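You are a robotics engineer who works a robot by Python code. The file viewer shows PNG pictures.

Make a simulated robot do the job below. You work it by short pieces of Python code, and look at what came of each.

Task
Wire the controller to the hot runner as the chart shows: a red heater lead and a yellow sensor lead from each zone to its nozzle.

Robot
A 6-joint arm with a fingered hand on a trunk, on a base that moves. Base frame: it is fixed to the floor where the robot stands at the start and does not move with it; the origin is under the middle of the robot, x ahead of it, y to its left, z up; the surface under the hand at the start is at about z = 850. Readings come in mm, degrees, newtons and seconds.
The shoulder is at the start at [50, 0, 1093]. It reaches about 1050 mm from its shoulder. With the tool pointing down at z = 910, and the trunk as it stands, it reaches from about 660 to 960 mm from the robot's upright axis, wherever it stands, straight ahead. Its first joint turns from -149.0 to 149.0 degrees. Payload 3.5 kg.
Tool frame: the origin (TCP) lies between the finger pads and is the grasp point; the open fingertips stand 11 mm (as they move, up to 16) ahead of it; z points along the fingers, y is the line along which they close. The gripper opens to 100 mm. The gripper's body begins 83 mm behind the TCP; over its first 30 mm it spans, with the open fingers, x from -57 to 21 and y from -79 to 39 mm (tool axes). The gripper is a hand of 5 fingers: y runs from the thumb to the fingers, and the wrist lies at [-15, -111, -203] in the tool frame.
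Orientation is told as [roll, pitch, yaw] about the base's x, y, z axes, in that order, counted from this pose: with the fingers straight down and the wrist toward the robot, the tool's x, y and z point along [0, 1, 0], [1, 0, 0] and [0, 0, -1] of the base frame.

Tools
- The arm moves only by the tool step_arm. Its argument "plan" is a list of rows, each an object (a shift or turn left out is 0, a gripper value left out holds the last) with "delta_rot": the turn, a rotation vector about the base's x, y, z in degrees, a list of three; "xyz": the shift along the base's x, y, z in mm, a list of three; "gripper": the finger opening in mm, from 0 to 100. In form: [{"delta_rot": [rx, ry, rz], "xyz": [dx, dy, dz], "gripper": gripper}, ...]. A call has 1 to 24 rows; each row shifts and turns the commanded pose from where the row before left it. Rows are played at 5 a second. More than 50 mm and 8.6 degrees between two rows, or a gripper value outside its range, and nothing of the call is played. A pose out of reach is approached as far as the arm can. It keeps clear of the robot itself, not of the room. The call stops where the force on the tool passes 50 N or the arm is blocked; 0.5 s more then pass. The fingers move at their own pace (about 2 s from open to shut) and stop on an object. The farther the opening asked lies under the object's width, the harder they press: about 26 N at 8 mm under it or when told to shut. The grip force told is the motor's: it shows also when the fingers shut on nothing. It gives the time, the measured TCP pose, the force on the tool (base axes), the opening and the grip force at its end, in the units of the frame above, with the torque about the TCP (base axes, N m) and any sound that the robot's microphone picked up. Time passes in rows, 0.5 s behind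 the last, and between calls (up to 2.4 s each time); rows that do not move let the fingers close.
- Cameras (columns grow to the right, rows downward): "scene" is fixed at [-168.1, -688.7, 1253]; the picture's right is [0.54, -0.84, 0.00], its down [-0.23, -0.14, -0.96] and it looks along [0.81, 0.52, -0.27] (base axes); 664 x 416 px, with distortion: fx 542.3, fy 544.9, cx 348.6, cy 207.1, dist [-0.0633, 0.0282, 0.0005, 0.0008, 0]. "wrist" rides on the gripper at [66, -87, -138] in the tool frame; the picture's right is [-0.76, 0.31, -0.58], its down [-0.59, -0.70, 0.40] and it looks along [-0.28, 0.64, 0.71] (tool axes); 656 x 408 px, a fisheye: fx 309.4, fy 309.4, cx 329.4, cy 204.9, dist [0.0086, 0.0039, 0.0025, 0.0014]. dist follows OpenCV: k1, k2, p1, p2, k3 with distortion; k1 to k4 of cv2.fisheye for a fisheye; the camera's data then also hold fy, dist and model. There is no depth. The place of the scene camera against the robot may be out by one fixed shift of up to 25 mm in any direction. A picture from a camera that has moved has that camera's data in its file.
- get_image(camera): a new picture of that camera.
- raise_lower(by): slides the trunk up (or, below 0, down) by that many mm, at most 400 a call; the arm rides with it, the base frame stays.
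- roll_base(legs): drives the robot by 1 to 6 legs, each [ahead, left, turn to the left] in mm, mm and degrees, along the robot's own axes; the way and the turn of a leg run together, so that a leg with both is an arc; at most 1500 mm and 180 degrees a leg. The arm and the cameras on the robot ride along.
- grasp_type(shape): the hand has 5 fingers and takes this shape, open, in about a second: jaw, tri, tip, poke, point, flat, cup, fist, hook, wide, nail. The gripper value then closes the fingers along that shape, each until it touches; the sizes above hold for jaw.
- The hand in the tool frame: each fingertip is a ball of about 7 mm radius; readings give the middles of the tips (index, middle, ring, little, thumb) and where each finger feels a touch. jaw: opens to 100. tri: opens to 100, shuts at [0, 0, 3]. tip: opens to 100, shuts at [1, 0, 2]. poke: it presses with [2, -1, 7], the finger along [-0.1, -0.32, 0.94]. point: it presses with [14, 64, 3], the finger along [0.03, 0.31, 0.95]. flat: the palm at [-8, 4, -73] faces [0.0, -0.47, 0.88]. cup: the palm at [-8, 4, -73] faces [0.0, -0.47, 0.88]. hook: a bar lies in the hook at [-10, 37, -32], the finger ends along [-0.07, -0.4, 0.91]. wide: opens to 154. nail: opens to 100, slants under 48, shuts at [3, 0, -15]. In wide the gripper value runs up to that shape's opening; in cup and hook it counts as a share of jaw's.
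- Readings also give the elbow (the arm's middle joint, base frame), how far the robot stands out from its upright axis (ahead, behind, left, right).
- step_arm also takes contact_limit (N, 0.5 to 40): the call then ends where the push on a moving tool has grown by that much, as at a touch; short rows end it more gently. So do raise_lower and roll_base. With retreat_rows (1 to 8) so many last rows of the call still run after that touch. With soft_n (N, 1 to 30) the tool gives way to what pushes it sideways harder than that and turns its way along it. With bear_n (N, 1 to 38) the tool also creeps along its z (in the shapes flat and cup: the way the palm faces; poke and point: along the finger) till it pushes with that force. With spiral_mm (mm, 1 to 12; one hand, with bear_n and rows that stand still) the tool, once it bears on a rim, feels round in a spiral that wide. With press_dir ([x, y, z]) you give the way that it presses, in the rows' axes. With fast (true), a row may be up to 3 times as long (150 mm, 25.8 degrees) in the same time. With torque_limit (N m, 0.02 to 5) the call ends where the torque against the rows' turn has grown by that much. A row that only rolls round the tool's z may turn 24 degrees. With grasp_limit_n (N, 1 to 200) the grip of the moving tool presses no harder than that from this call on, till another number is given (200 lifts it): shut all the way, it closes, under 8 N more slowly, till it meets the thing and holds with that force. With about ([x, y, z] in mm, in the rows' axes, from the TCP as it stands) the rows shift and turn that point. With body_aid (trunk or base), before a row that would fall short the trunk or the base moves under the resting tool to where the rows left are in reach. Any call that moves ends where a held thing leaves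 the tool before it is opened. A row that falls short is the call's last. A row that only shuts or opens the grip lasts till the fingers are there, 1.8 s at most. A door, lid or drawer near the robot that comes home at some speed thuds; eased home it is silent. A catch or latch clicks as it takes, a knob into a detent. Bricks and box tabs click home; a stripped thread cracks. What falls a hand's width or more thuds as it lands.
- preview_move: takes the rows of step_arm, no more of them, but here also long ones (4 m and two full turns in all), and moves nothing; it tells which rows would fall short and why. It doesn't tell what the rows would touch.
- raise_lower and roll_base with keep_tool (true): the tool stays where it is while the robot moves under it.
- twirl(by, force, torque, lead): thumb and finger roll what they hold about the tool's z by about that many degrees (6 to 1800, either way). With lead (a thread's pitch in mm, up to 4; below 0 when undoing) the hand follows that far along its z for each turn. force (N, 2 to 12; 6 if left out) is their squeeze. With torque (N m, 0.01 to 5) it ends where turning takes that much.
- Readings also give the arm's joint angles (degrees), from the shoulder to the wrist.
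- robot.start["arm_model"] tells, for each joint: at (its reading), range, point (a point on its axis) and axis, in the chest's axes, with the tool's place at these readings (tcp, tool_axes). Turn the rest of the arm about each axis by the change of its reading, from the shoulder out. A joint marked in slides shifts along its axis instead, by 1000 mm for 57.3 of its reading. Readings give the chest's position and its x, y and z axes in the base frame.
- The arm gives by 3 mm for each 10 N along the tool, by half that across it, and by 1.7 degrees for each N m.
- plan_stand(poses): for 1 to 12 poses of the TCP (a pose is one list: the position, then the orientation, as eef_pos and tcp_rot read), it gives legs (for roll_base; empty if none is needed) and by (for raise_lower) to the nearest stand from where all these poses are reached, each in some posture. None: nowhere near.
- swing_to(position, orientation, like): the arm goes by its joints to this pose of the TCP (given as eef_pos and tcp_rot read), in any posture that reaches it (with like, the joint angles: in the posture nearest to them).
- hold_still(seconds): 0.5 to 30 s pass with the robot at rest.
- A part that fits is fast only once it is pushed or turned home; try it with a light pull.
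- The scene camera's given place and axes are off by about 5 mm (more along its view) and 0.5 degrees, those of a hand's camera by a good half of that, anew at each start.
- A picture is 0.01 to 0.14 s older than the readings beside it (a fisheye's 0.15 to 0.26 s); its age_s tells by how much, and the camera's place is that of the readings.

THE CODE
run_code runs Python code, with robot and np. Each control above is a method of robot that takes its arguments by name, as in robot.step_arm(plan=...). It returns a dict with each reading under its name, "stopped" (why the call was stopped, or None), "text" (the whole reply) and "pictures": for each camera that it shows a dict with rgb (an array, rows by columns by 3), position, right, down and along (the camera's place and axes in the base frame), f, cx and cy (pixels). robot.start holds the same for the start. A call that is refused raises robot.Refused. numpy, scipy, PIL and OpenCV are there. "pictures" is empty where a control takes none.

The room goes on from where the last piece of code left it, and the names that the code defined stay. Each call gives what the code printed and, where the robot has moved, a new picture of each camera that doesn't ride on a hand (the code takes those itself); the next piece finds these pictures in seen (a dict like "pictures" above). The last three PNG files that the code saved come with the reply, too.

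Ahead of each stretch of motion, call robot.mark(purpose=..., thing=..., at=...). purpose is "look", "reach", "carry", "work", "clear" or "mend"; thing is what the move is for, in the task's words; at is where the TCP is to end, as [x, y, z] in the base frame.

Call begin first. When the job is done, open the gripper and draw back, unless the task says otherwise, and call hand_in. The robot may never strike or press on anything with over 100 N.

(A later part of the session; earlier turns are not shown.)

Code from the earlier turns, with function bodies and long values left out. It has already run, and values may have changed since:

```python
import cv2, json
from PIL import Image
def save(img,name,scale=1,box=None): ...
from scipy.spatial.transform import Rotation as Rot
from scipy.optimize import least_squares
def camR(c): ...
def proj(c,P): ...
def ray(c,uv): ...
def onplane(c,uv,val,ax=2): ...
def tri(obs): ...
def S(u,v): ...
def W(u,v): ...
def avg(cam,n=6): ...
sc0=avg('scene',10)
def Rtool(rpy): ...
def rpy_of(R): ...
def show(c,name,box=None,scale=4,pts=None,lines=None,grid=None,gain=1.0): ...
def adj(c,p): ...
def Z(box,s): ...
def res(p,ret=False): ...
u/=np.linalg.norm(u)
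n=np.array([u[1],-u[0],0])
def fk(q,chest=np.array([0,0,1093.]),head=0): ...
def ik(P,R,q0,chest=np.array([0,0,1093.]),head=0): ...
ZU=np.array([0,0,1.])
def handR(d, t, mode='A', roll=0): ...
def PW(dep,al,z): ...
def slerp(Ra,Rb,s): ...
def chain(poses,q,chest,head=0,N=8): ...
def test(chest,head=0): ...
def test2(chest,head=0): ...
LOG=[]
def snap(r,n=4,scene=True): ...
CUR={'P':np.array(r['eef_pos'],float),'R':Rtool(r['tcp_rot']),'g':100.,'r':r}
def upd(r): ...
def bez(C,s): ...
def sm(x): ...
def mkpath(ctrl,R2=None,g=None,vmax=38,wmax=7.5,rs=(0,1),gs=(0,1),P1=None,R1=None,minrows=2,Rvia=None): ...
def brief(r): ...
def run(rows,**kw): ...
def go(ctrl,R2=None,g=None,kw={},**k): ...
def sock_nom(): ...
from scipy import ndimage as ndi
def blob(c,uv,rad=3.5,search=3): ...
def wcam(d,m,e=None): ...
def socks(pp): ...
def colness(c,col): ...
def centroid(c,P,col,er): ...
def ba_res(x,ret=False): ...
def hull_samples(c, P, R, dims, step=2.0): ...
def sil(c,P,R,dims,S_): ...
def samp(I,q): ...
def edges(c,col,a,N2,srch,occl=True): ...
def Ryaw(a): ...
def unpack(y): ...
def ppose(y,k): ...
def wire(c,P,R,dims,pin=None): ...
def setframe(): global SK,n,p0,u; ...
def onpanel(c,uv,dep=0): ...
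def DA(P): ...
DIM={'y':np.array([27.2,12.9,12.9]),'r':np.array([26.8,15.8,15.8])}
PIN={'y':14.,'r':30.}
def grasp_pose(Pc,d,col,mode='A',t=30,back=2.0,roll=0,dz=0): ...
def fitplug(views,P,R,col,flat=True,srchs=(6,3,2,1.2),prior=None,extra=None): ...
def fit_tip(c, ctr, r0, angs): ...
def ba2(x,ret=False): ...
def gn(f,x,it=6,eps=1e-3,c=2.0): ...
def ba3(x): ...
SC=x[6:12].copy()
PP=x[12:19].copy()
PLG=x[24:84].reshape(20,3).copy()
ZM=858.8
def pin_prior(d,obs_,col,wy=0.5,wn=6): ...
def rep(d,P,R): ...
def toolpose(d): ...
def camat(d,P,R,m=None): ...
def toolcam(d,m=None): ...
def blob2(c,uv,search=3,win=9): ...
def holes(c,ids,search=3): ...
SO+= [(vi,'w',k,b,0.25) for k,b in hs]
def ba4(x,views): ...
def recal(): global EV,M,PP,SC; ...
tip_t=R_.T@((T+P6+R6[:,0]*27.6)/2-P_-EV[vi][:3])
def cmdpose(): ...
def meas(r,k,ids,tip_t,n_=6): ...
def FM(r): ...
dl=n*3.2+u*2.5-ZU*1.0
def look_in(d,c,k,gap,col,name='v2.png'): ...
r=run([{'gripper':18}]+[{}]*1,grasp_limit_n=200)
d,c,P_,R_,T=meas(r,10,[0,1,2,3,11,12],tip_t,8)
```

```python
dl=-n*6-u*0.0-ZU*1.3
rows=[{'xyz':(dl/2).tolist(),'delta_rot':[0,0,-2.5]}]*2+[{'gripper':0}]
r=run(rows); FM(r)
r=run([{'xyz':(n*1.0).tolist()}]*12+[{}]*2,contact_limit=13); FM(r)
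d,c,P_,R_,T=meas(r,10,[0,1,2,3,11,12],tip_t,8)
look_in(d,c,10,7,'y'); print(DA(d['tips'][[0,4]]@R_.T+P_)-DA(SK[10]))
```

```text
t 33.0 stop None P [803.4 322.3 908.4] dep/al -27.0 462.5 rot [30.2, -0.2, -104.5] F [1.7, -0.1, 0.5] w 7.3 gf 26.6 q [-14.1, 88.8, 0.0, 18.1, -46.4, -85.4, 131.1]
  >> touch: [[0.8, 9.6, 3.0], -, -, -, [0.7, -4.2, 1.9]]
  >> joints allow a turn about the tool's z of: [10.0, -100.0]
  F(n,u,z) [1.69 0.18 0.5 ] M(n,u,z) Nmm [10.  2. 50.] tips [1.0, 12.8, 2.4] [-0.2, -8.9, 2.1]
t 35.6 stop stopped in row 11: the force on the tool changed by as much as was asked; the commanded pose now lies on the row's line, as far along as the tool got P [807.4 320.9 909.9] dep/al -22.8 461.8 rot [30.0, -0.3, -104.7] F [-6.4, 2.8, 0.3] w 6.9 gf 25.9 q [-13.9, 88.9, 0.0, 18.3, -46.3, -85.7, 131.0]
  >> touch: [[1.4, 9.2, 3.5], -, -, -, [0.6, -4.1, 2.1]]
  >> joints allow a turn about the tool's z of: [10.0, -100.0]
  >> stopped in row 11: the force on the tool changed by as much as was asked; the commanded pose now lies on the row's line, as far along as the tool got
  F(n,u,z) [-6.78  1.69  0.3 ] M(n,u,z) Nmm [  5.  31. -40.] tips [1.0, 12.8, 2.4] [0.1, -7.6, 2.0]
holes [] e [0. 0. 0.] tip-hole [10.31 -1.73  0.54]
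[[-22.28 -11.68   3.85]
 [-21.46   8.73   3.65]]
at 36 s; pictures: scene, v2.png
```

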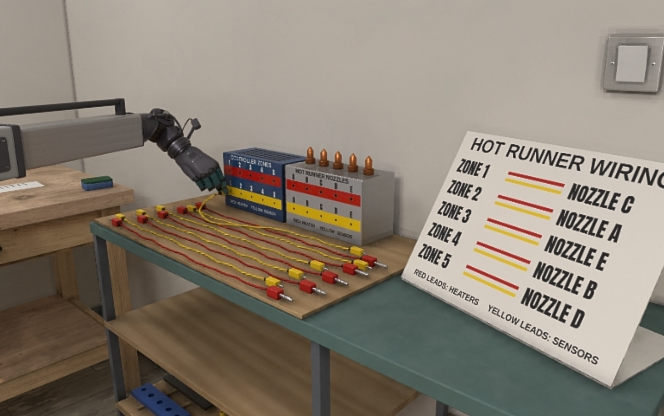

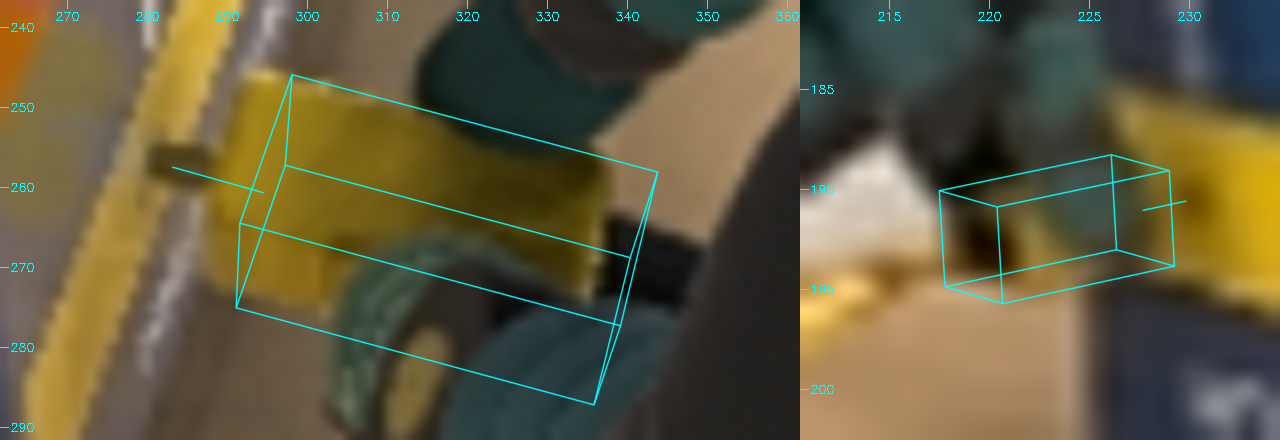

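```python
robot.mark(purpose='work',thing='yellow sensor plug into zone 1',at=(CUR['P']+n*6).tolist())
rows=[{'xyz':(u*1.1-ZU*.4).tolist()}]*2+[{'xyz':(n*1.0).tolist()}]*11+[{}]*2
r=run(rows,contact_limit=14); FM(r)
d,c,P_,R_,T=meas(r,10,[0,1,2,3,11,12],tip_t,8)
look_in(d,c,10,0,'y'); print(DA(d['tips'][[0,4]]@R_.T+P_)-DA(SK[10]))
```

```text
t 38.9 stop None P [813.4 322.3 909.3] dep/al -17.2 464.2 rot [29.7, -0.4, -105.1] F [-17.9, 2.7, 2.8] w 7.6 gf 26.0 q [-13.9, 88.8, 0.0, 18.9, -46.3, -85.9, 131.0]
  >> mean force: [-17.82, 2.08, 1.99]
  >> touch: [[1.0, 9.5, 3.5], -, -, -, [-0.2, -3.4, 0.9]]
  >> joints allow a turn about the tool's z of: [0.0, -100.0]
  >> heard: snap
  F(n,u,z) [-17.92  -0.92   1.99] M(n,u,z) Nmm [  39.    7. -110.] tips [2.0, 14.5, 2.4] [-1.0, -7.0, 2.2]
holes [] e [0. 0. 0.] tip-hole [17.02  0.03 -0.03]
[[-14.93 -11.46   3.93]
 [-15.58  10.19   2.48]]
at 39 s; pictures: scene, v2.png
```

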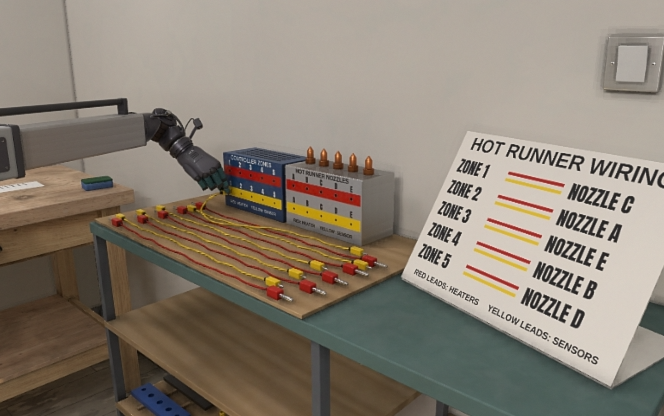

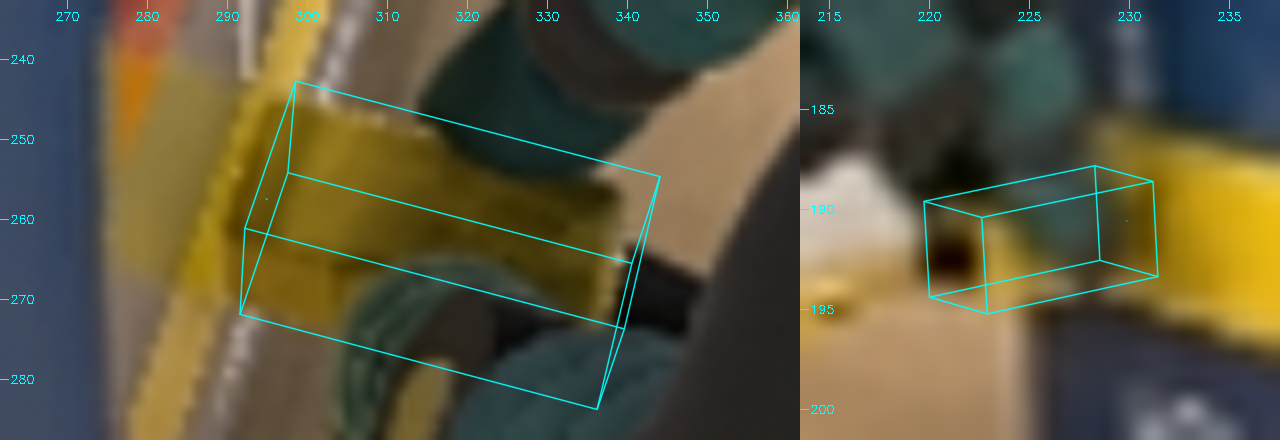

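```python
r=run([{'xyz':(-n*2.6).tolist()}]*3+[{}]*2); FM(r)
r=run([{'gripper':20}]); FM(r)
d,c,P_,R_,T=meas(r,10,[0,1,2,3,11,12],tip_t,8); print(DA(cmdpose())-DA(P_))
look_in(d,c,10,0,'y')
```

```text
t 39.9 stop None P [811.3 322.2 909.3] dep/al -19.2 463.7 rot [30.1, -0.3, -104.8] F [-1.5, 2.1, 2.5] w 7.5 gf 25.9 q [-13.9, 88.9, 0.0, 18.6, -46.4, -85.6, 131.1]
  >> mean force: [-2.67, 0.67, 2.59]
  >> touch: [[1.2, 10.0, 3.3], -, -, -, [0.0, -2.5, 1.8]]
  >> joints allow a turn about the tool's z of: [0.0, -100.0]
  F(n,u,z) [-2.74  0.22  2.59] M(n,u,z) Nmm [ 39.   7. -30.] tips [1.2, 13.2, 2.2] [-0.4, -7.9, 1.9]
t 41.4 stop None P [812.7 322.3 907.7] dep/al -17.8 464.1 rot [30.1, -0.3, -104.7] F [0.1, 0.3, -0.2] w 20.7 gf 0.2 q [-13.9, 88.8, 0.0, 18.6, -46.4, -85.5, 131.1]
  >> mean force: [-0.69, 0.63, 1.01]
  >> joints allow a turn about the tool's z of: [0.0, -100.0]
  F(n,u,z) [-0.79  0.51  1.01] M(n,u,z) Nmm [ -8. -12. -30.] tips [0.8, 16.9, 4.1] [0.6, -17.3, 2.7]
holes [] e [0. 0. 0.] tip-hole [16.36  0.46 -1.5 ]
[-1.2  -0.28  0.  ]
at 41 s; pictures: scene, v2.png
```

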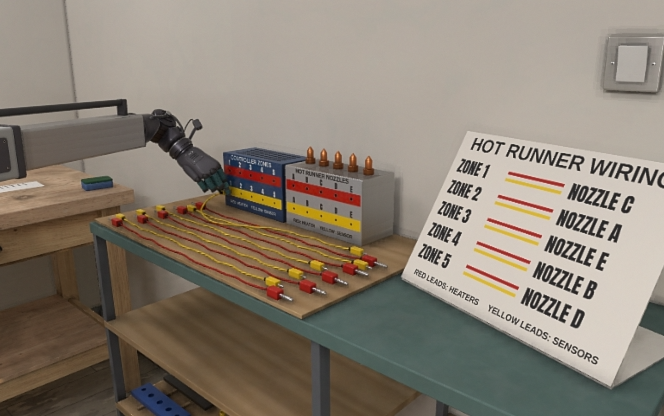

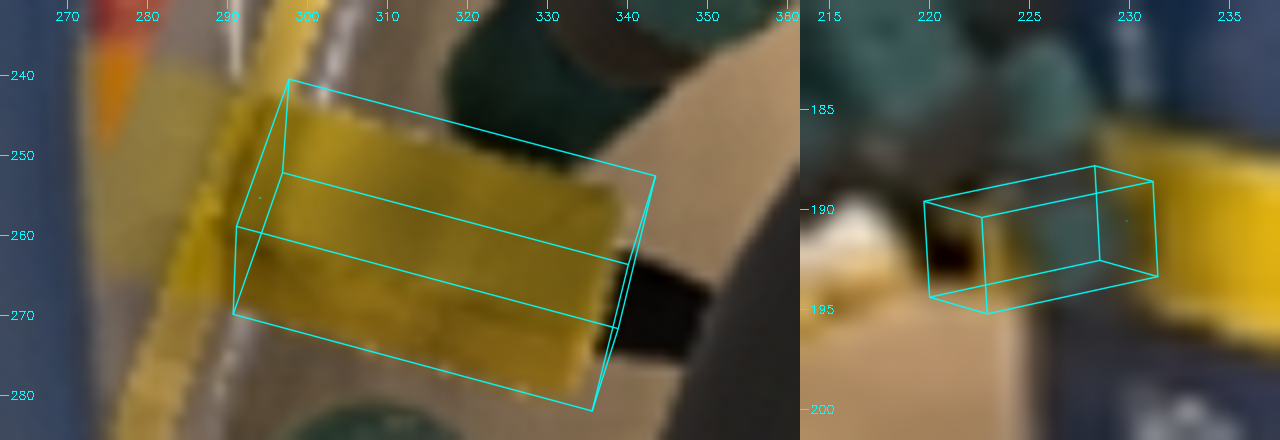

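```python
SPH=np.array([(0,17,3,7),(0,-17,3,10),(3,25,-35,9),(-12,25,-33,9),(-29,21,-37,9),(-45,14,-45,9),(10,27,-85,13),(-12,27,-85,13),(-30,22,-85,13),(-46,13,-85,13),(0,-28,-15,11),(0,-42,-50,13),(3,-50,-90,20),(-9,-12,-32,8),(-24,-16,-40,8),(-34,-16,-48,8),(-15,-30,-105,38),(-15,-65,-142,42),(-15,-88,-172,42),(-15,-111,-203,75),(70,-96,-148,26)],float)
DONE=[10]
def obst():
    O={'box':([0,0,800],[103,488,1007]),'noz':([40,18,800],[66,222,1047]),'wall':([122,-900,800],[500,900,2000]),'chart':([-75,-600,800],[120,-150,1120])}
    for k in DONE:
        a=DA(SK[k]);h=6.5 if k>=10 else 8; O[f'p{k}']=([-36,a[1]-h,a[2]-h],[0,a[1]+h,a[2]+h])
    return O
def clear(Ps,Rs,skip=()):
    best={}
    for i,(P,R) in enumerate(zip(Ps,Rs)):
        X=DA(SPH[:,:3]@R.T+P)
        dd={k:np.linalg.norm(np.maximum(np.maximum(np.array(lo)-X,X-np.array(hi)),0),axis=1)-SPH[:,3] for k,(lo,hi) in obst().items() if k not in skip}
        dd['mat']=(X[:,2]-ZM-SPH[:,3]); dd['mat'][:2]=99
        for k,v in dd.items():
            if k not in best or v.min()<best[k][0]: best[k]=(round(float(v.min()),1),i,int(v.argmin()))
    return {k:v for k,v in best.items() if v[0]<20}
def upd(r):
    CUR['r']=r; CUR['Pm']=np.array(r['eef_pos'],float); CUR['P']=cmdpose()
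def run(rows,**kw):
    for i in range(0,len(rows),24):
        r=robot.step_arm(plan=rows[i:i+24],**kw); upd(r)
        for row in rows[i:i+24]: CUR['R']=Rot.from_rotvec(np.radians(row.get('delta_rot',[0,0,0]))).as_matrix()@CUR['R']
        if np.degrees(Rot.from_matrix(CUR['R']@Rtool(r['tcp_rot']).T).magnitude())>1.2 and r['stopped']: CUR['R']=Rtool(r['tcp_rot'])
        if r['stopped']: break
    brief(r); return r
def brief(r):
    F=np.array(r.get('mean force',r['force'])); Mo=np.array(r['moment'])*1000; q=r['joint angles']
    print('t',r['t'],'DA',DA(r['eef_pos']).round(1),'cmd',DA(CUR['P']).round(1),'F',np.array([F@n,F@u,F[2]]).round(1),'M',np.array([Mo@n,Mo@u,Mo[2]]).round(0),'gf',r['grasp_force'],'tips',r['fingertips'][0],r['fingertips'][4],'q',[round(q[i]) for i in(3,4,5,6)])
    for l in r['text'].split('\n'):
        if not l.split(':')[0] in('t','eef_pos','tcp_rot','force','moment','grip_width','grasp_force','shape','fingertips','joint angles','elbow','trunk travel left (down, up)','robot x, y, heading','stands out','chest position','chest axes','mean force',"joints allow a turn about the tool's z of"): print('  >>',l[:110])
_snap=snap
def snap(r,n=4,scene=True):
    d=_snap(r,n,scene); d['Pc']=CUR['P'].copy(); d['Rc']=CUR['R'].copy(); return d
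def plan(ctrl,R2=None,g=None,skip=(),**k):
    rows,Ps,Rs=mkpath(ctrl,R2,g,**k); t=robot.preview_move(plan=rows[:24])['text'].split('\nfingertips')[0]
    print(len(rows),'rows;',t[:300],clear(Ps,Rs,skip)); return rows
upd(r); CUR['R']=Rtool(r['tcp_rot'])
Pr=np.r_[PLG[19,:2],ZM+6.4]; print(DA(Pr))
TM=np.array([0,0,3.2])
def grasp_pose(Pc,d,col,mode='A',t=30,back=4.0,yaw=0,side=0,h=None):
    d=np.array([d[0],d[1],0]); d/=np.linalg.norm(d); R=handR(Ryaw(yaw)@d,t,mode)
    B_=np.array([Pc[0],Pc[1],ZM+(10.0 if h is None else h)])-d*back-R[:,1]*side
    return B_-R@TM,R
G,RG_=grasp_pose(Pr,-u,'y','B',45,yaw=9,side=2)
print(DA(G),rpy_of(RG_),clear([G],[RG_]))
P1=CUR['P']; hov=G+ZU*45-n*12
rows=plan([P1-CUR['R'][:,2]*110,PW(-170,380,1030),PW(-150,40,1030),hov+ZU*60-n*20,hov],RG_,24,rs=(0.07,0.9),gs=(0.1,1),vmax=45,wmax=8,skip=('p10',))
```

```text
[-37.46 -16.07 865.2 ]
[-39.79 -10.15 871.06] [-45.    0.   -0.6] {'box': (8.2, 0, 7), 'mat': (11.9, 0, 10)}
19 rows; every row is in reach {'box': (5.4, 0, 1)}
at 41 s; pictures: scene
```

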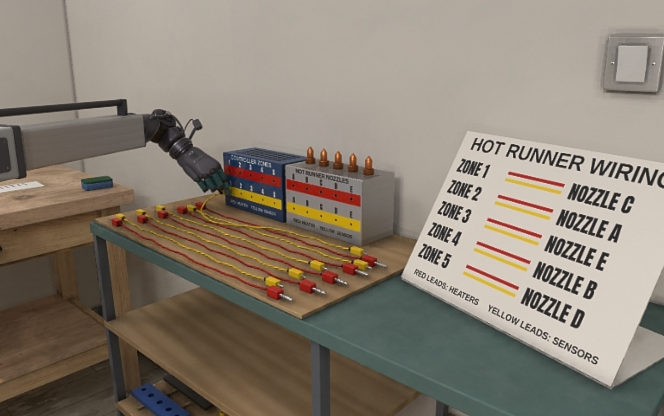

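```python
robot.mark(purpose='reach',thing='yellow sensor lead of zone 1, right plug',at=G.tolist())
r=run(rows+[{}])
d=snap(r,n=6); P_,R_=toolpose(d); c=camat(d,P_,R_)
show(c,'v1.png',None,2,pts=proj(c,SK),lines=wire(c,Pr,Ryaw(PLG[19,2]),DIM['y'],14))
```

```text
t 46.3 DA [-52.9 -10.5 916.2] cmd [-51.5  -9.9 916.1] F [-0.2  0.9 -0.5] M [12. -8. 30.] gf 0.0 tips [0.2, 18.4, 3.9] [-0.2, -20.3, 2.6] q [12, -29, -38, -23]
at 46 s; pictures: scene, v1.png
```

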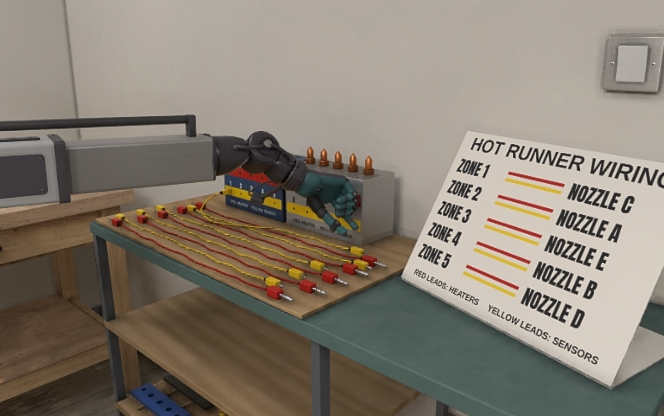

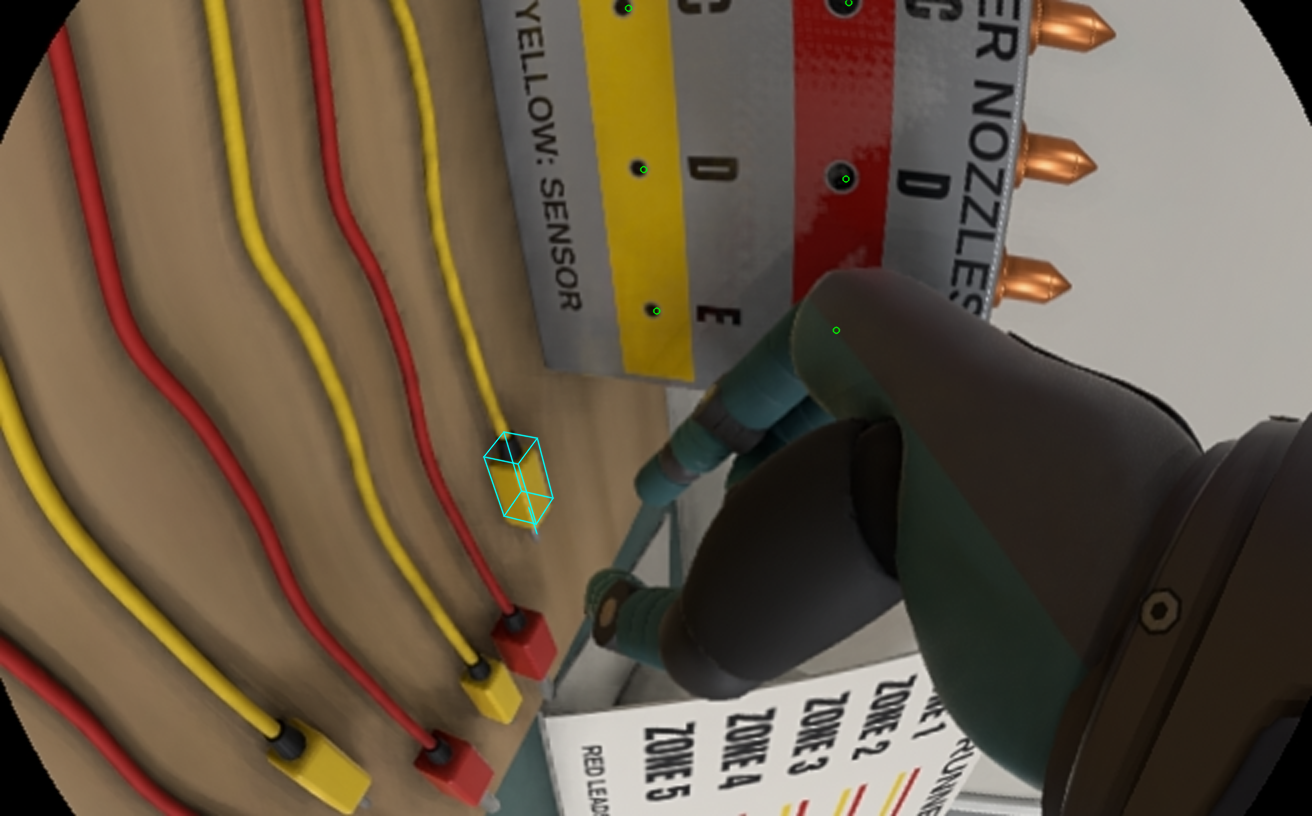

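```python
def blob3(c,uv,search=4,win=14):
    img=c['rgb'].astype(float).max(2); g=ndi.gaussian_filter(img,1.0); x,y=int(round(uv[0])),int(round(uv[1]))
    if not(win+search<x<img.shape[1]-win-search-1 and win+search<y<img.shape[0]-win-search-1): return None
    w=g[y-search:y+search+1,x-search:x+search+1]; j,i=np.unravel_index(w.argmin(),w.shape); cx,cy=x-search+i,y-search+j
    p=(c['rgb'][...,0].astype(float)-c['rgb'][...,2])[cy-win:cy+win+1,cx-win:cx+win+1]; up=cv2.resize(p,None,fx=4,fy=4,interpolation=cv2.INTER_CUBIC)
    lo=up[4*win-2:4*win+6,4*win-2:4*win+6].mean(); hi=np.percentile(up,85)
    if hi-lo<25: return None
    lab,N=ndi.label(up<(lo+hi)/2); k=lab[4*win+2,4*win+2]
    if k==0: return None
    m=ndi.binary_fill_holes(lab==k)
    if m[0].any() or m[-1].any() or m[:,0].any() or m[:,-1].any(): return None
    yy,xx=np.nonzero(m); return np.array([cx-win+(xx.mean()+.5)/4-.5,cy-win+(yy.mean()+.5)/4-.5])
def holes(c,ids,search=4):
    pr=proj(c,SK); out=[]
    for k in ids:
        if k in DONE: continue
        b=blob3(c,pr[k],search,12)
        if b is None: b=blob2(c,pr[k],search)
        if b is not None and np.linalg.norm(b-pr[k])<search+3: out.append((k,b))
    return out
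hs=holes(c,[8,18,19]); print([(k,(b-proj(c,SK[k])[0]).round(1)) for k,b in hs])
vi=len(LOG)-1; SO+=[(vi,'w',k,b,0.3) for k,b in hs]; recal()
c=adj(camat(d,P_,R_),EV[vi]); cs=adj(d['s'],SC); print('true-cmd',DA(P_+EV[vi][:3])-DA(CUR['P']))
Pf,Rf,D,s=fitplug([c,cs],Pr,Ryaw(PLG[19,2]),'y'); print(DA(Pf),s.x,s.cost,len(s.fun))
def pair(c,cs,P,R,col,D=None,name='v2.png',extra=None):
    q=proj(c,P)[0].round(); a=show(c,None,(q[0]-50,q[1]-40,q[0]+50,q[1]+40),7,gain=1.5,lines=wire(c,P,R,DIM[col],PIN[col]),pts=proj(c,extra) if extra is not None else None,grid=10)
    q=proj(cs,P)[0].round(); b=show(cs,None,(q[0]-20,q[1]-20,q[0]+20,q[1]+20),14,gain=1.3,lines=wire(cs,P,R,DIM[col],PIN[col]),pts=proj(cs,extra) if extra is not None else None,grid=5)
    h=min(a.shape[0],b.shape[0]); Image.fromarray(np.hstack([a[:h],b[:h]])).save(name)
pair(c,cs,Pf,Rf,'y')
```

```text
[(8, array([-2.6, -1.1])), (18, array([-2.7, -0.6])), (19, array([-2.2, -0.4]))]
41.0 191 m [ 0.78 -0.71  1.58  0.08 -0.11 -0.15] [0.41 0.39 0.61 0.08 0.07 0.06] 
s [-10.69  -7.5   -3.46  -0.37  -0.05   0.08] 
pp [ 757.79 -108.76   -9.6   903.75   45.01   24.99   54.99] [0.51 0.38 0.07 0.48 0.05 0.09 0.08]
[[-0.04  0.34  0.14  0.03  0.   -0.  ]
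 [-0.02  0.38 -0.09  0.01  0.01  0.04]
 [-0.06 -1.34  0.53 -0.05 -0.01 -0.04]
 [-0.03  0.5  -0.87  0.03  0.01 -0.01]
 [ 0.14 -0.18  0.58 -0.   -0.02 -0.  ]]
true-cmd [-0.72 -0.81  0.09]
[-37.26 -20.83 865.2 ] [-0.7  -4.82 -0.94] 13.40968304489386 64
at 46 s; pictures: v2.png
```

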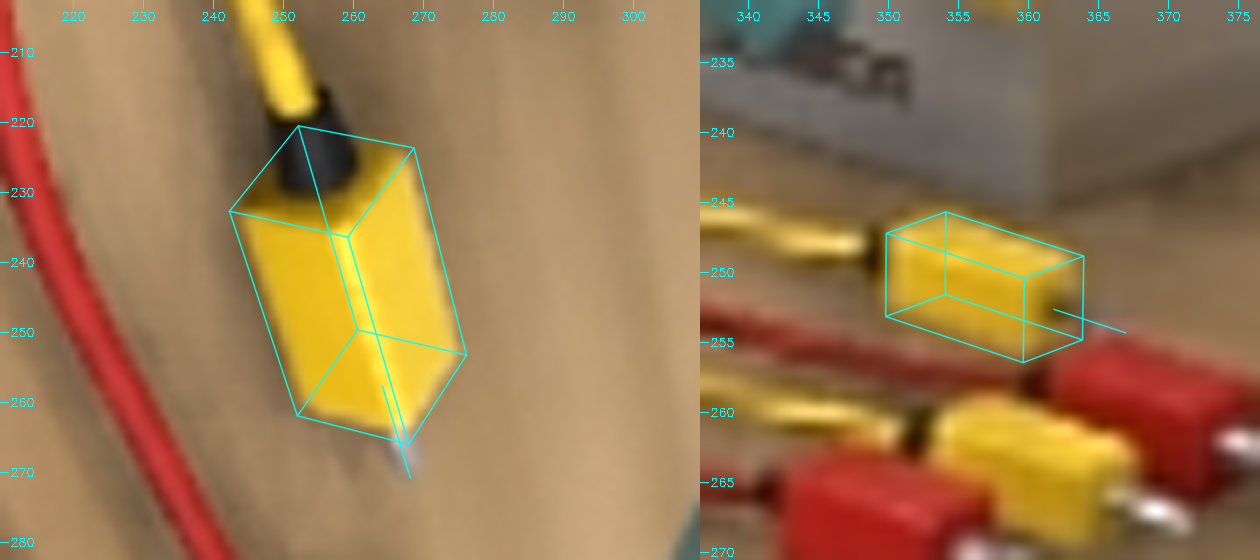

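```python
iv=[i for i,x_ in enumerate(LOG) if abs(x_['r']['t']-30.9)<.05][0]
def viewcam(d,ids):
    P_,R_=toolpose(d); c=camat(d,P_,R_); hs=holes(c,ids)
    def f(e):
        cc=adj(c,e); return np.r_[e[:3]/0.8,e[3:]/0.06,np.concatenate([(proj(cc,SK[j])[0]-b)/.3 for j,b in hs]+[[]])]
    e=least_squares(f,np.zeros(6),method='lm').x if hs else np.zeros(6)
    return adj(c,e),P_+e[:3],Rot.from_rotvec(np.radians(e[3:])).as_matrix()@R_,hs
c2,_,_,hs2=viewcam(LOG[iv],[0,1,2]); c6=camat(LOG[6],*toolpose(LOG[6])); print(hs2)
P9=np.r_[PLG[9,:2],865]
for RR in(0.8,1.4,2.0,2.7):
    z=np.r_[26.5,12.4,Pf[:2],PLG[19,2]-1,7,0,0,0,P9[:2],PLG[9,2]]
    def poses(z):
        dm=z[[0,1,1]]
        return dm,[(c,np.r_[z[2:4],ZM+z[1]/2],Ryaw(z[4])),(cs,np.r_[z[2:4],ZM+z[1]/2],Ryaw(z[4])),(c2,SK[10]-n*(z[5]+z[0]/2)+u*z[6],Ryaw(PP[2]+z[7])@Rot.from_euler('x',z[8],degrees=True).as_matrix()),(c6,np.r_[z[9:11],ZM+z[1]/2],Ryaw(z[11]))]
    for srch in(4,2,1):
        dm,ps=poses(z); D=[]
        for cc,P,R in ps:
            S_=hull_samples(cc,P,R,dm,1.5); a,N2=sil(cc,P,R,dm,S_); e,ok=edges(cc,'y',a,N2,srch); D.append((S_[ok],e[ok]))
        def f(z):
            dm,ps=poses(z); rr=[z[6:9]/[1,2,10]]
            for (cc,P,R),(S_,e) in zip(ps,D): a,N2=sil(cc,P,R,dm,S_); rr.append(((a-e)*N2).sum(1)/.4)
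            return np.concatenate(rr)
        z,sd,rr=gn(f,z,4,c=1)
    print(RR,z[[0,1,5,6,7,8]],np.mean(np.abs(rr)),len(rr),[len(x_[1]) for x_ in D])
```

```text
[(0, array([287.7 , 191.78])), (1, array([321.25, 136.26]))]
Traceback (most recent call last):
  File "code46", line 24, in <module>
    z,sd,rr=gn(f,z,4,c=1)
            ~~^^^^^^^^^^^
  File "code23", line 6, in gn
    H=J.T@(J*w[:,None]); x-=np.linalg.solve(H,J.T@(w*r))
                            ~~~~~~~~~~~~~~~^^^^^^^^^^^^^
numpy.linalg.LinAlgError: Singular matrix
at 46 s; pictures: none, as the robot has not moved
```

```python
P9=np.r_[PLG[9,:2],865]
for RR in(0.8,1.4,2.0,2.7):
    z=np.r_[26.5,12.4,Pf[:2],PLG[19,2]-1,7,0,0,0,P9[:2],PLG[9,2]]; z0=z.copy()
    for srch in(4,2,1):
        dm,ps=poses(z); D=[]
        for cc,P,R in ps:
            S_=hull_samples(cc,P,R,dm,1.5); a,N2=sil(cc,P,R,dm,S_); e,ok=edges(cc,'y',a,N2,srch); D.append((S_[ok],e[ok]))
        def f(z):
            dm,ps=poses(z); rr=[z[6:9]/[1,2,10],(z-z0)/20]
            for (cc,P,R),(S_,e) in zip(ps,D):
                if len(e): a,N2=sil(cc,P,R,dm,S_); rr.append(((a-e)*N2).sum(1)/.4)
            return np.concatenate(rr)
        z,sd,rr=gn(f,z,4,c=1)
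    print(RR,z[[0,1,5,6,7,8]],np.mean(np.abs(rr)),len(rr),[len(x_[1]) for x_ in D])
print(c2['rgb'][265,320],c2['rgb'][250,330],c2['rgb'][285,315],c2['rgb'][275,310])
```

```text
0.8 [27.62 12.17  7.    0.    0.    0.  ] 0.5012156215982179 168 [55, 21, 0, 77]
1.4 [27.74 12.5   7.    0.    0.    0.  ] 0.488670638980063 162 [53, 20, 0, 74]
2.0 [27.86 12.82  7.    0.    0.    0.  ] 0.43062593196901355 151 [48, 20, 0, 68]
2.7 [28.   13.18  7.    0.    0.    0.  ] 0.3802963285708374 137 [45, 16, 0, 61]
[70.   57.   12.38] [14.12 22.5  19.25] [35.38 37.12 31.25] [66.88 51.12 13.75]
at 46 s; pictures: none, as the robot has not moved
```

```python
RR=2.7; DIM={'y':np.array([27.9,13.1,13.1]),'r':np.array([27.7,15.9,15.9])}
def isplug(I,col):
    I=np.asarray(I,float); R_,G_,B_=I[...,0],I[...,1],I[...,2]
    return ((R_+G_)/2-B_)/((R_+G_)/2+6)-np.clip((0.62-G_/(R_+1))*2,0,1) if col=='y' else (R_-np.maximum(G_,B_))/(R_+6)
def edges(c,col,a,N2,srch,occl=True):
    t=np.arange(-srch-3,srch+3.01,.25); Q=a[:,None]+t[None,:,None]*N2[:,None]
    I=np.stack([samp(c['rgb'][...,ch].astype(float),Q) for ch in range(3)],-1); v=isplug(I,col)
    G=-(np.roll(v,-5,1)-np.roll(v,5,1)); G[:,:12]=-9;G[:,-12:]=-9
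    k=G.argmax(1); pos=np.zeros(len(a)); ok=np.zeros(len(a),bool)
    for s_ in range(len(a)):
        kk=k[s_]; ci=I[s_,kk-10]; co=I[s_,kk+10]; dv=ci-co
        seg=np.clip((I[s_,kk-10:kk+11]-co)@dv/(dv@dv+1e-9),-.2,1.2); pos[s_]=t[kk-10]+(seg.sum()-.5)*.25
        good=v[s_,kk-10]>0.54 and v[s_,kk-10]-v[s_,kk+10]>0.2 and np.linalg.norm(dv)>18 and abs(pos[s_]-t[kk])<1.5
        finger=(co[1]>co[0]+1 and co[1]>co[2]-6) or (co.max()-co.min()<9 and co.max()<62)
        ok[s_]=good and not(occl and finger)
    e=a+pos[:,None]*N2; H_,W_=c['rgb'].shape[:2]; ok&=(e[:,0]>3)&(e[:,0]<W_-4)&(e[:,1]>3)&(e[:,1]<H_-4)
    return e,ok
def descend(G,R2,g,over=4,lim=2.0,close=True,above=12):
    rows,Ps,Rs=mkpath([G+ZU*max(above*2,(CUR['P'][2]-G[2])*.6),G+ZU*above],R2,g,vmax=8,wmax=2)
    k=int(np.ceil((above-3)/4.5)); rows+=[{'xyz':[0,0,-(above-3)/k]}]*k+[{'xyz':[0,0,-(3+over)/3]}]*3
    print(clear(Ps+[G],Rs+[R2]))
    if close: r=run(rows+[{'gripper':0}],contact_limit=lim,retreat_rows=1)
    else: r=run(rows,contact_limit=lim)
    print('vs G',DA(CUR['P'])-DA(G)); return r
G,RG_=grasp_pose(Pf,Rf[:,0],'y','B',45,yaw=10,side=0.5,h=9)
r=descend(G,RG_,20,close=False)
d=snap(r,n=6); c,P_,R_,hs=viewcam(d,[8,18,19]); cs=adj(d['s'],SC); print(len(hs),'true-cmd',DA(P_)-DA(CUR['P']))
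Pf,Rf,D,s=fitplug([c],Pf,Rf,'y'); print(DA(Pf),s.x,s.cost,len(s.fun)); print(DA(d['tips'][[0,4]]@R_.T+P_)-DA(Pf))
pair(c,cs,Pf,Rf,'y')
```

```text
{'box': (6.3, 7, 7), 'mat': (10.9, 7, 10)}
t 49.6 DA [-37.8 -14.5 870.2] cmd [-37.9 -14.9 869.1] F [0.5 0.1 0. ] M [ 8. 12. 20.] gf 0.1 tips [1.2, 17.3, 3.5] [-0.8, -18.6, 2.8] q [14, -32, -35, -20]
  >> touch: [-, -, -, -, [2.7, -20.2, 11.7]]
  >> stopped in row 11: the force on the tool changed by as much as was asked; the commanded pose now lies on the r
vs G [ 0.13 -0.25 -0.92]
1 true-cmd [-0.17  1.48 -0.15]
[-37.97 -20.16 865.2 ] [-0.6   0.78  1.65] 8.917884603356974 34
[[ 17.26   7.64   0.44]
 [-18.11   1.47   2.41]]
at 50 s; pictures: scene, v2.png
```

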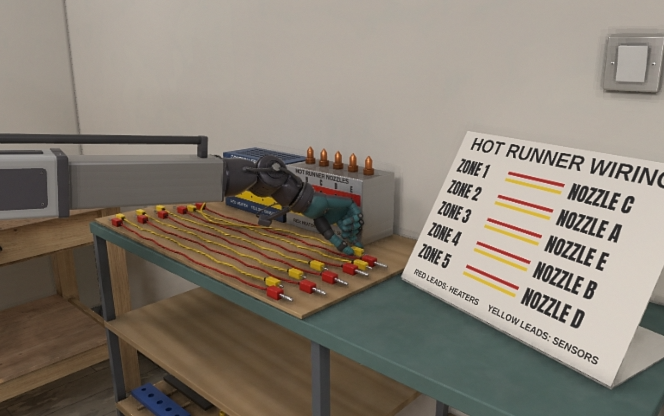

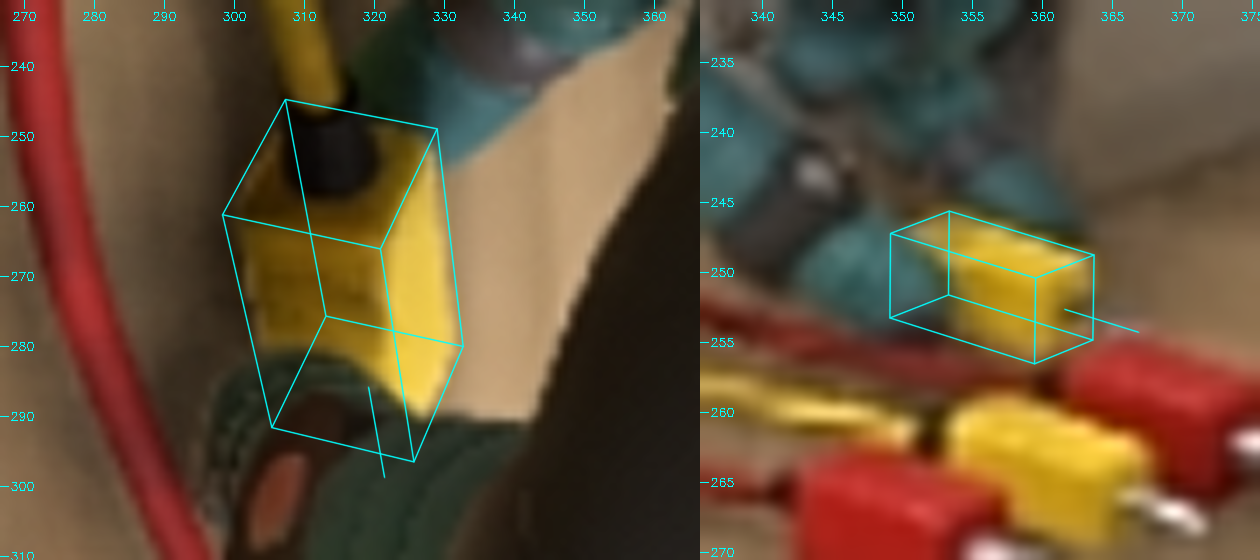

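```python
r=run([{'gripper':0},{}])
d=snap(r,n=4,scene=False); ct=toolcam(d)
Ph=R_.T@(Pf-P_)+[0,2.4,0]; Rh=R_.T@Rf
def inhand_prior(d,wy=0.4,wn=6):
    tp=d['tips'][[0,4]]; mid=tp.mean(0)+[0,0.3,0]; ln=tp[0]-tp[1]; ln/=np.linalg.norm(ln)
    return lambda P,R: np.r_[np.repeat((P-mid)@R[:,1]/wy/2,4),np.degrees(np.cross(R[:,1],ln))/wn]
Ph,Rh,D,s=fitplug([ct],Ph,Rh,'y',flat=False,prior=inhand_prior(d)); print(Ph,Rh[:,0],s.cost,len(s.fun))
robot.mark(purpose='carry',thing='yellow sensor lead, right plug to nozzle C',at=(SK[17]-n*20+[0,0,4]).tolist())
tgt=PW(-62,15,912)
rows=plan([CUR['P']+ZU*35,tgt],handR(Ryaw(20)@-u,45,'B'),vmax=18,wmax=6,rs=(0.3,1)); r=run(rows+[{}])
d=snap(r,n=10); c,P_,R_,hs=viewcam(d,[7,8,17,18,19]); cs=adj(d['s'],SC); print(len(hs),'true-cmd',DA(P_)-DA(CUR['P']))
Ph,Rh,D,s=fitplug([toolcam(d)],Ph,Rh,'y',flat=False,prior=inhand_prior(d)); print(Ph,Rh[:,0],s.cost,len(s.fun))
pair(c,cs,P_+R_@Ph,R_@Rh,'y'); rep(dict(P=P_,R=R_),P_+R_@Ph,R_@Rh)
```

```text
t 51.5 DA [-37.8 -14.1 870.3] cmd [-38.5 -14.7 869.7] F [-0.2  0.   0.5] M [  8.  12. -10.] gf 11.6 tips [0.6, 14.1, 3.2] [0.1, -8.5, 1.7] q [14, -32, -35, -20]
  >> touch: [[1.3, 10.2, 2.5], -, -, -, [-0.1, -3.2, 2.0]]
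[-2.27  2.68  7.24] [-0.7  -0.06  0.71] 1.258923939956711 25
5 rows; every row is in reach {'box': (6.7, 0, 7), 'mat': (10.5, 0, 10)}
t 53.1 DA [-62.   13.9 912.6] cmd [-62.1  15.2 911.6] F [ 0.4 -0.4 -0.2] M [-38. -17.  10.] gf 11.9 tips [0.6, 14.1, 3.2] [-1.0, -9.2, 2.2] q [11, -14, -34, -42]
  >> touch: [[0.3, 9.8, 3.2], -, -, -, [-0.7, -2.9, 1.9]]
4 true-cmd [0.94 0.21 0.56]
[3.39 2.09 2.51] [-0.41  0.05  0.91] 8.371643959480533 30
plug in tool [3.39 2.09 2.51] pitch up -20.5 yaw vs n -67.7 roll -9.4
at 53 s; pictures: scene, v2.png
```

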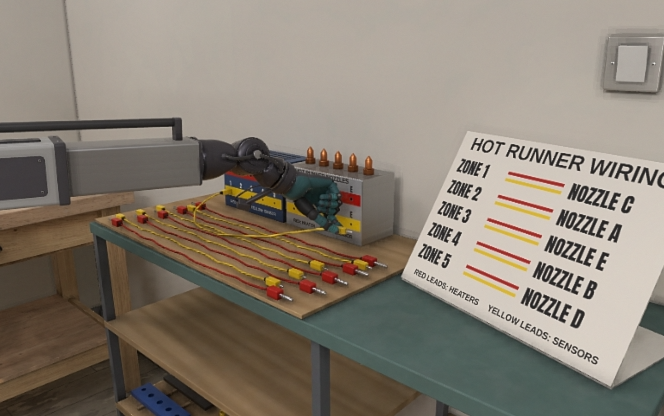

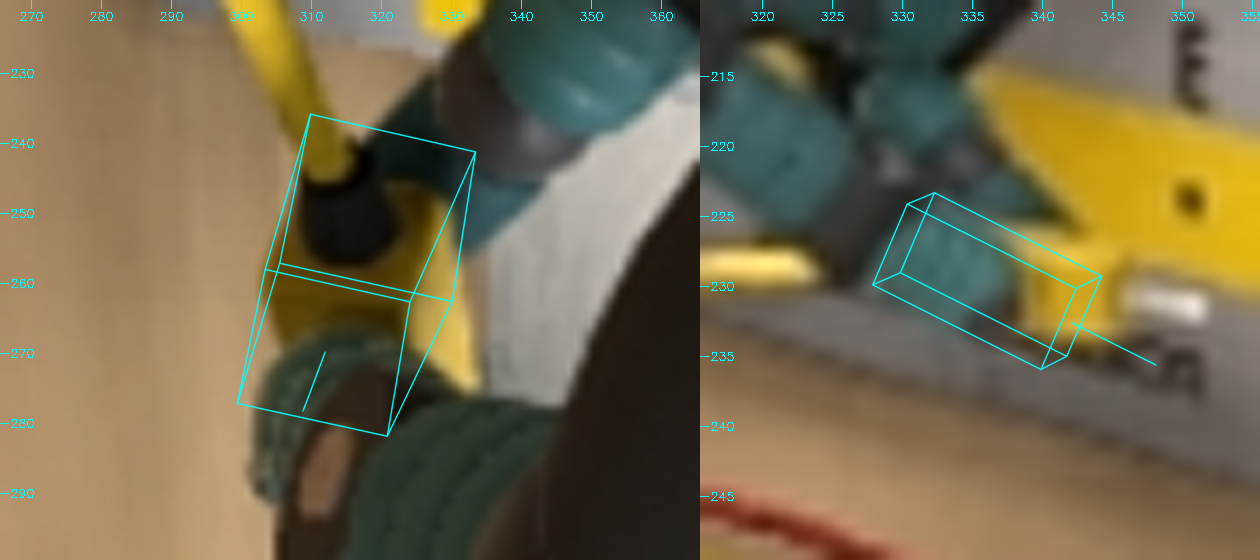

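```python
def fit_held(d,c,cs,P_,R_,Ph,Rh,col,pts=(),sp=2.0,sr=4.0,srchs=(2,1.5,1),usescene=False):
    # pts: (camera, distance along the plug's axis from its middle, pixel, sigma)
    pr0=inhand_prior(d)
    def pr(P,R):
        Pt=R_.T@(P-P_);Rt=R_.T@R
        r=[pr0(Pt,Rt),(Pt-Ph)/sp,np.degrees(Rot.from_matrix(Rt@Rh.T).as_rotvec())/sr]
        for cc,s_,uv,sg in pts: r.append(np.tile((proj(cc,P+R[:,0]*s_)[0]-uv)/sg/2,4))
        return np.concatenate(r)
    P0=P_+R_@Ph;R0_=R_@Rh
    if len(pts):
        z=least_squares(lambda z:pr(P0+z[:3],Rot.from_rotvec(np.radians(z[3:])).as_matrix()@R0_),np.zeros(6),method='lm').x
        P0=P0+z[:3];R0_=Rot.from_rotvec(np.radians(z[3:])).as_matrix()@R0_
    P,R,D,s=fitplug([c]+([cs] if usescene else []),P0,R0_,col,flat=False,prior=pr,srchs=srchs)
    rep(dict(P=P_,R=R_),P,R); print('  cost',round(s.cost,1),'edges',[len(x_[2]) for x_ in D],'ptres',[(proj(cc,P+R[:,0]*s_)[0]-uv).round(1) for cc,s_,uv,sg in pts],'axis in tool',R_.T@R[:,0])
    return R_.T@(P-P_),R_.T@R,D
Rh=LOG[-3]['R'].T@handR(Rf[:,0],0)@np.diag([1,-1,-1]); Rh=Rot.from_rotvec([0,0,0]).as_matrix()@Rh
ax=np.array([-0.705,-0.03,0.707]);ax/=np.linalg.norm(ax); yy=np.array([0,1.,0]); yy-=ax*(ax@yy); yy/=np.linalg.norm(yy); RhB=np.stack([ax,yy,np.cross(ax,yy)],1)
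Ph,Rh,D=fit_held(d,c,cs,P_,R_,np.array([-2.3,2.7,7.2]),RhB,'y',[(cs,27.9,(351.8,231.6),.4),(c,-21.9,(313.3,243.5),1.5)])
pair(c,cs,P_+R_@Ph,R_@Rh,'y',extra=[P_+R_@(Ph-Rh[:,0]*14),P_+R_@(Ph-Rh[:,0]*22)])
```

```text
plug in tool [-2.65  2.33  7.36] pitch up -0.4 yaw vs n -73.0 roll -0.6
  cost 1.3 edges [12] ptres [array([ 0.2, -0. ]), array([0.5, 0.1])] axis in tool [-0.7  -0.05  0.71]
at 53 s; pictures: v2.png
```

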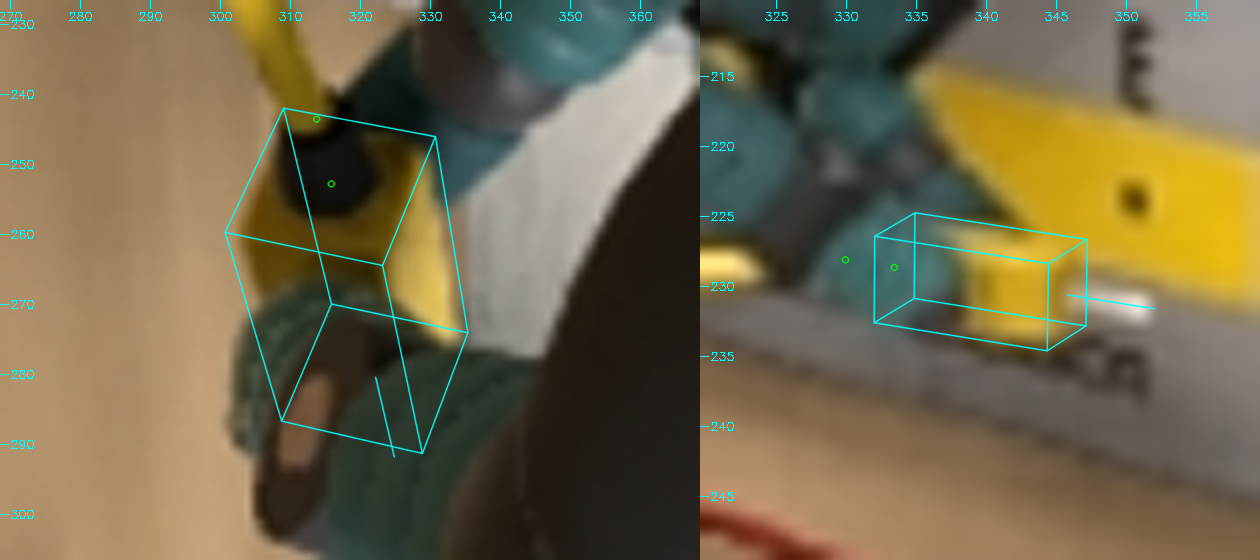

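```python
def aim(k,Ph,Rh,col,gap,Rnom):
    a=Rnom@Rh[:,0]; ax=np.cross(a,n); R=Rot.from_rotvec(ax/max(np.linalg.norm(ax),1e-9)*np.arcsin(np.linalg.norm(ax))).as_matrix()@Rnom
    return SK[k]-n*(gap+PIN[col]+DIM[col][0]/2)-R@Ph,R
tgt,RI=aim(17,Ph,Rh,'y',10,handR(n,45,'B')); print(DA(tgt))
rows=plan([PW(-80,85,918),tgt],RI,0,vmax=18,wmax=7,rs=(0,0.85)); r=run(rows+[{}],grasp_limit_n=200)
d=snap(r,n=10); c,P_,R_,hs=viewcam(d,[5,6,7,15,16,17,4,14]); cs=adj(d['s'],SC); print([k for k,b in hs],'true-cmd',DA(P_)-DA(CUR['P']))
Ph2,Rh2,D=fit_held(d,c,cs,P_,R_,Ph,Rh,'y',sp=1,sr=2)
pair(c,cs,P_+R_@Ph2,R_@Rh2,'y',extra=[P_+R_@(Ph2-Rh2[:,0]*14),P_+R_@(Ph2-Rh2[:,0]*22),SK[17]]); show(c,'v1.png',None,1.5,pts=proj(c,SK))
```

```text
[-44.93 117.38 907.05]
13 rows; every row is in reach {}
t 56.5 DA [-44.1 117.2 908. ] cmd [-44.9 117.3 907.1] F [-0.2 -0.4  0.4] M [-10.  -2.  10.] gf 11.5 tips [1.7, 12.7, 3.3] [2.9, -10.3, 2.9] q [15, 54, -72, -140]
  >> touch: [[2.0, 9.1, 2.3], -, -, -, [1.6, -4.4, 3.4]]
[16] true-cmd [-0.86  0.37  0.19]
plug in tool [0.36 1.47 7.1 ] pitch up -0.3 yaw vs n -0.4 roll -0.1
  cost 2.0 edges [7] ptres [] axis in tool [-0.7  -0.05  0.71]
at 57 s; pictures: scene, v2.png, v1.png
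```

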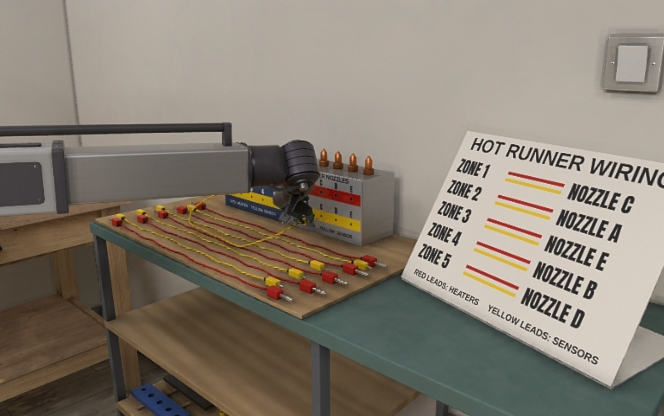

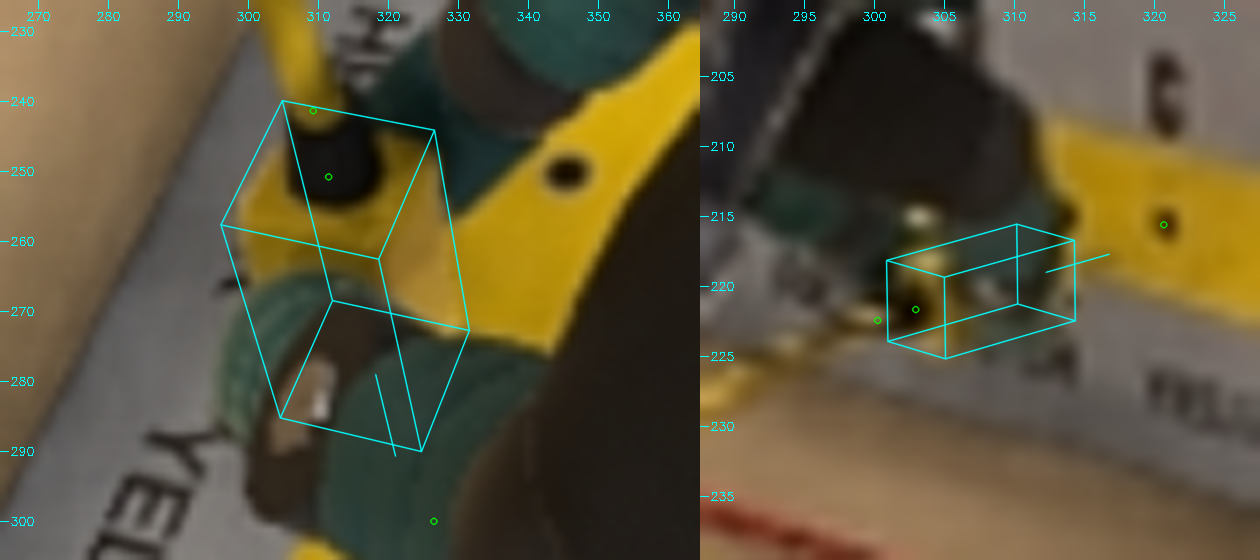

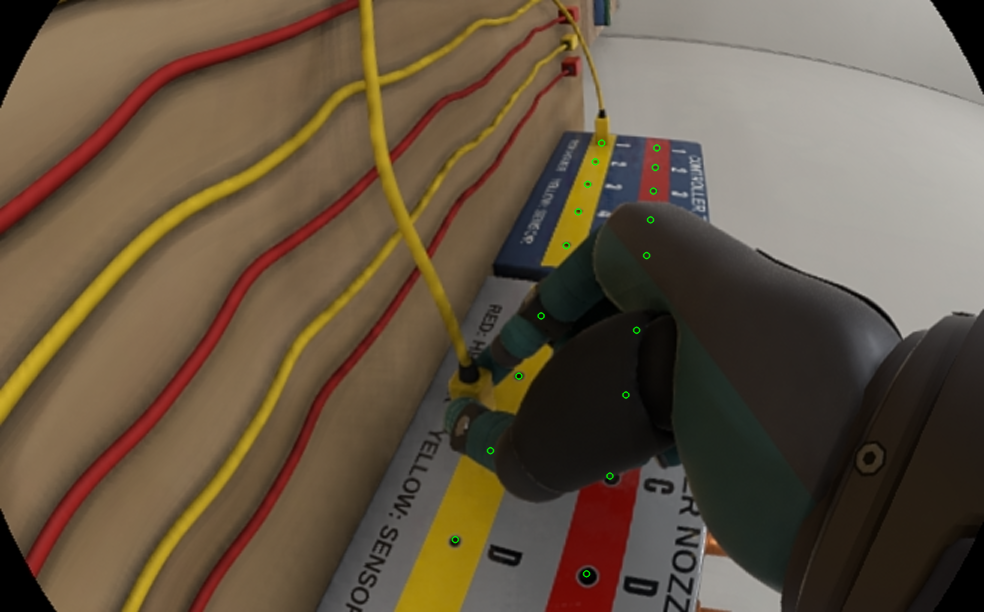

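```python
d['s']=avg('scene',24); d['w']['rgb']=avg('wrist',16)['rgb']; c,P_,R_,hs=viewcam(d,[7,8,16,18,14,13]); cs=adj(d['s'],SC); print(hs,DA(P_)-DA(CUR['P']))
a=show(LOG[-2]['w'],None,(290,230,345,290),10,grid=10,gain=1.6); b=show(c,None,(290,230,345,290),10,grid=10,gain=1.6)
dif=dict(cs); dif['rgb']=128+2*(cs['rgb']-LOG[-5]['s']['rgb']) if 's' in LOG[-5] else cs['rgb']
e=show(cs,None,(296,208,323,228),20,grid=5,gain=1.6); f_=show(dict(cs,rgb=128+2*(cs['rgb']-sc0['rgb'])),None,(296,208,324,228),20,grid=5)
Image.fromarray(np.vstack([np.hstack([a,b]),np.hstack([e,f_])])).save('v2.png')
```

```text
[(8, array([391.34, 383.76])), (16, array([345.36, 250.34])), (18, array([302.86, 360.51])), (13, array([385.44, 140.13]))] [ 0.47  1.57 -0.4 ]
at 57 s; pictures: v2.png
```

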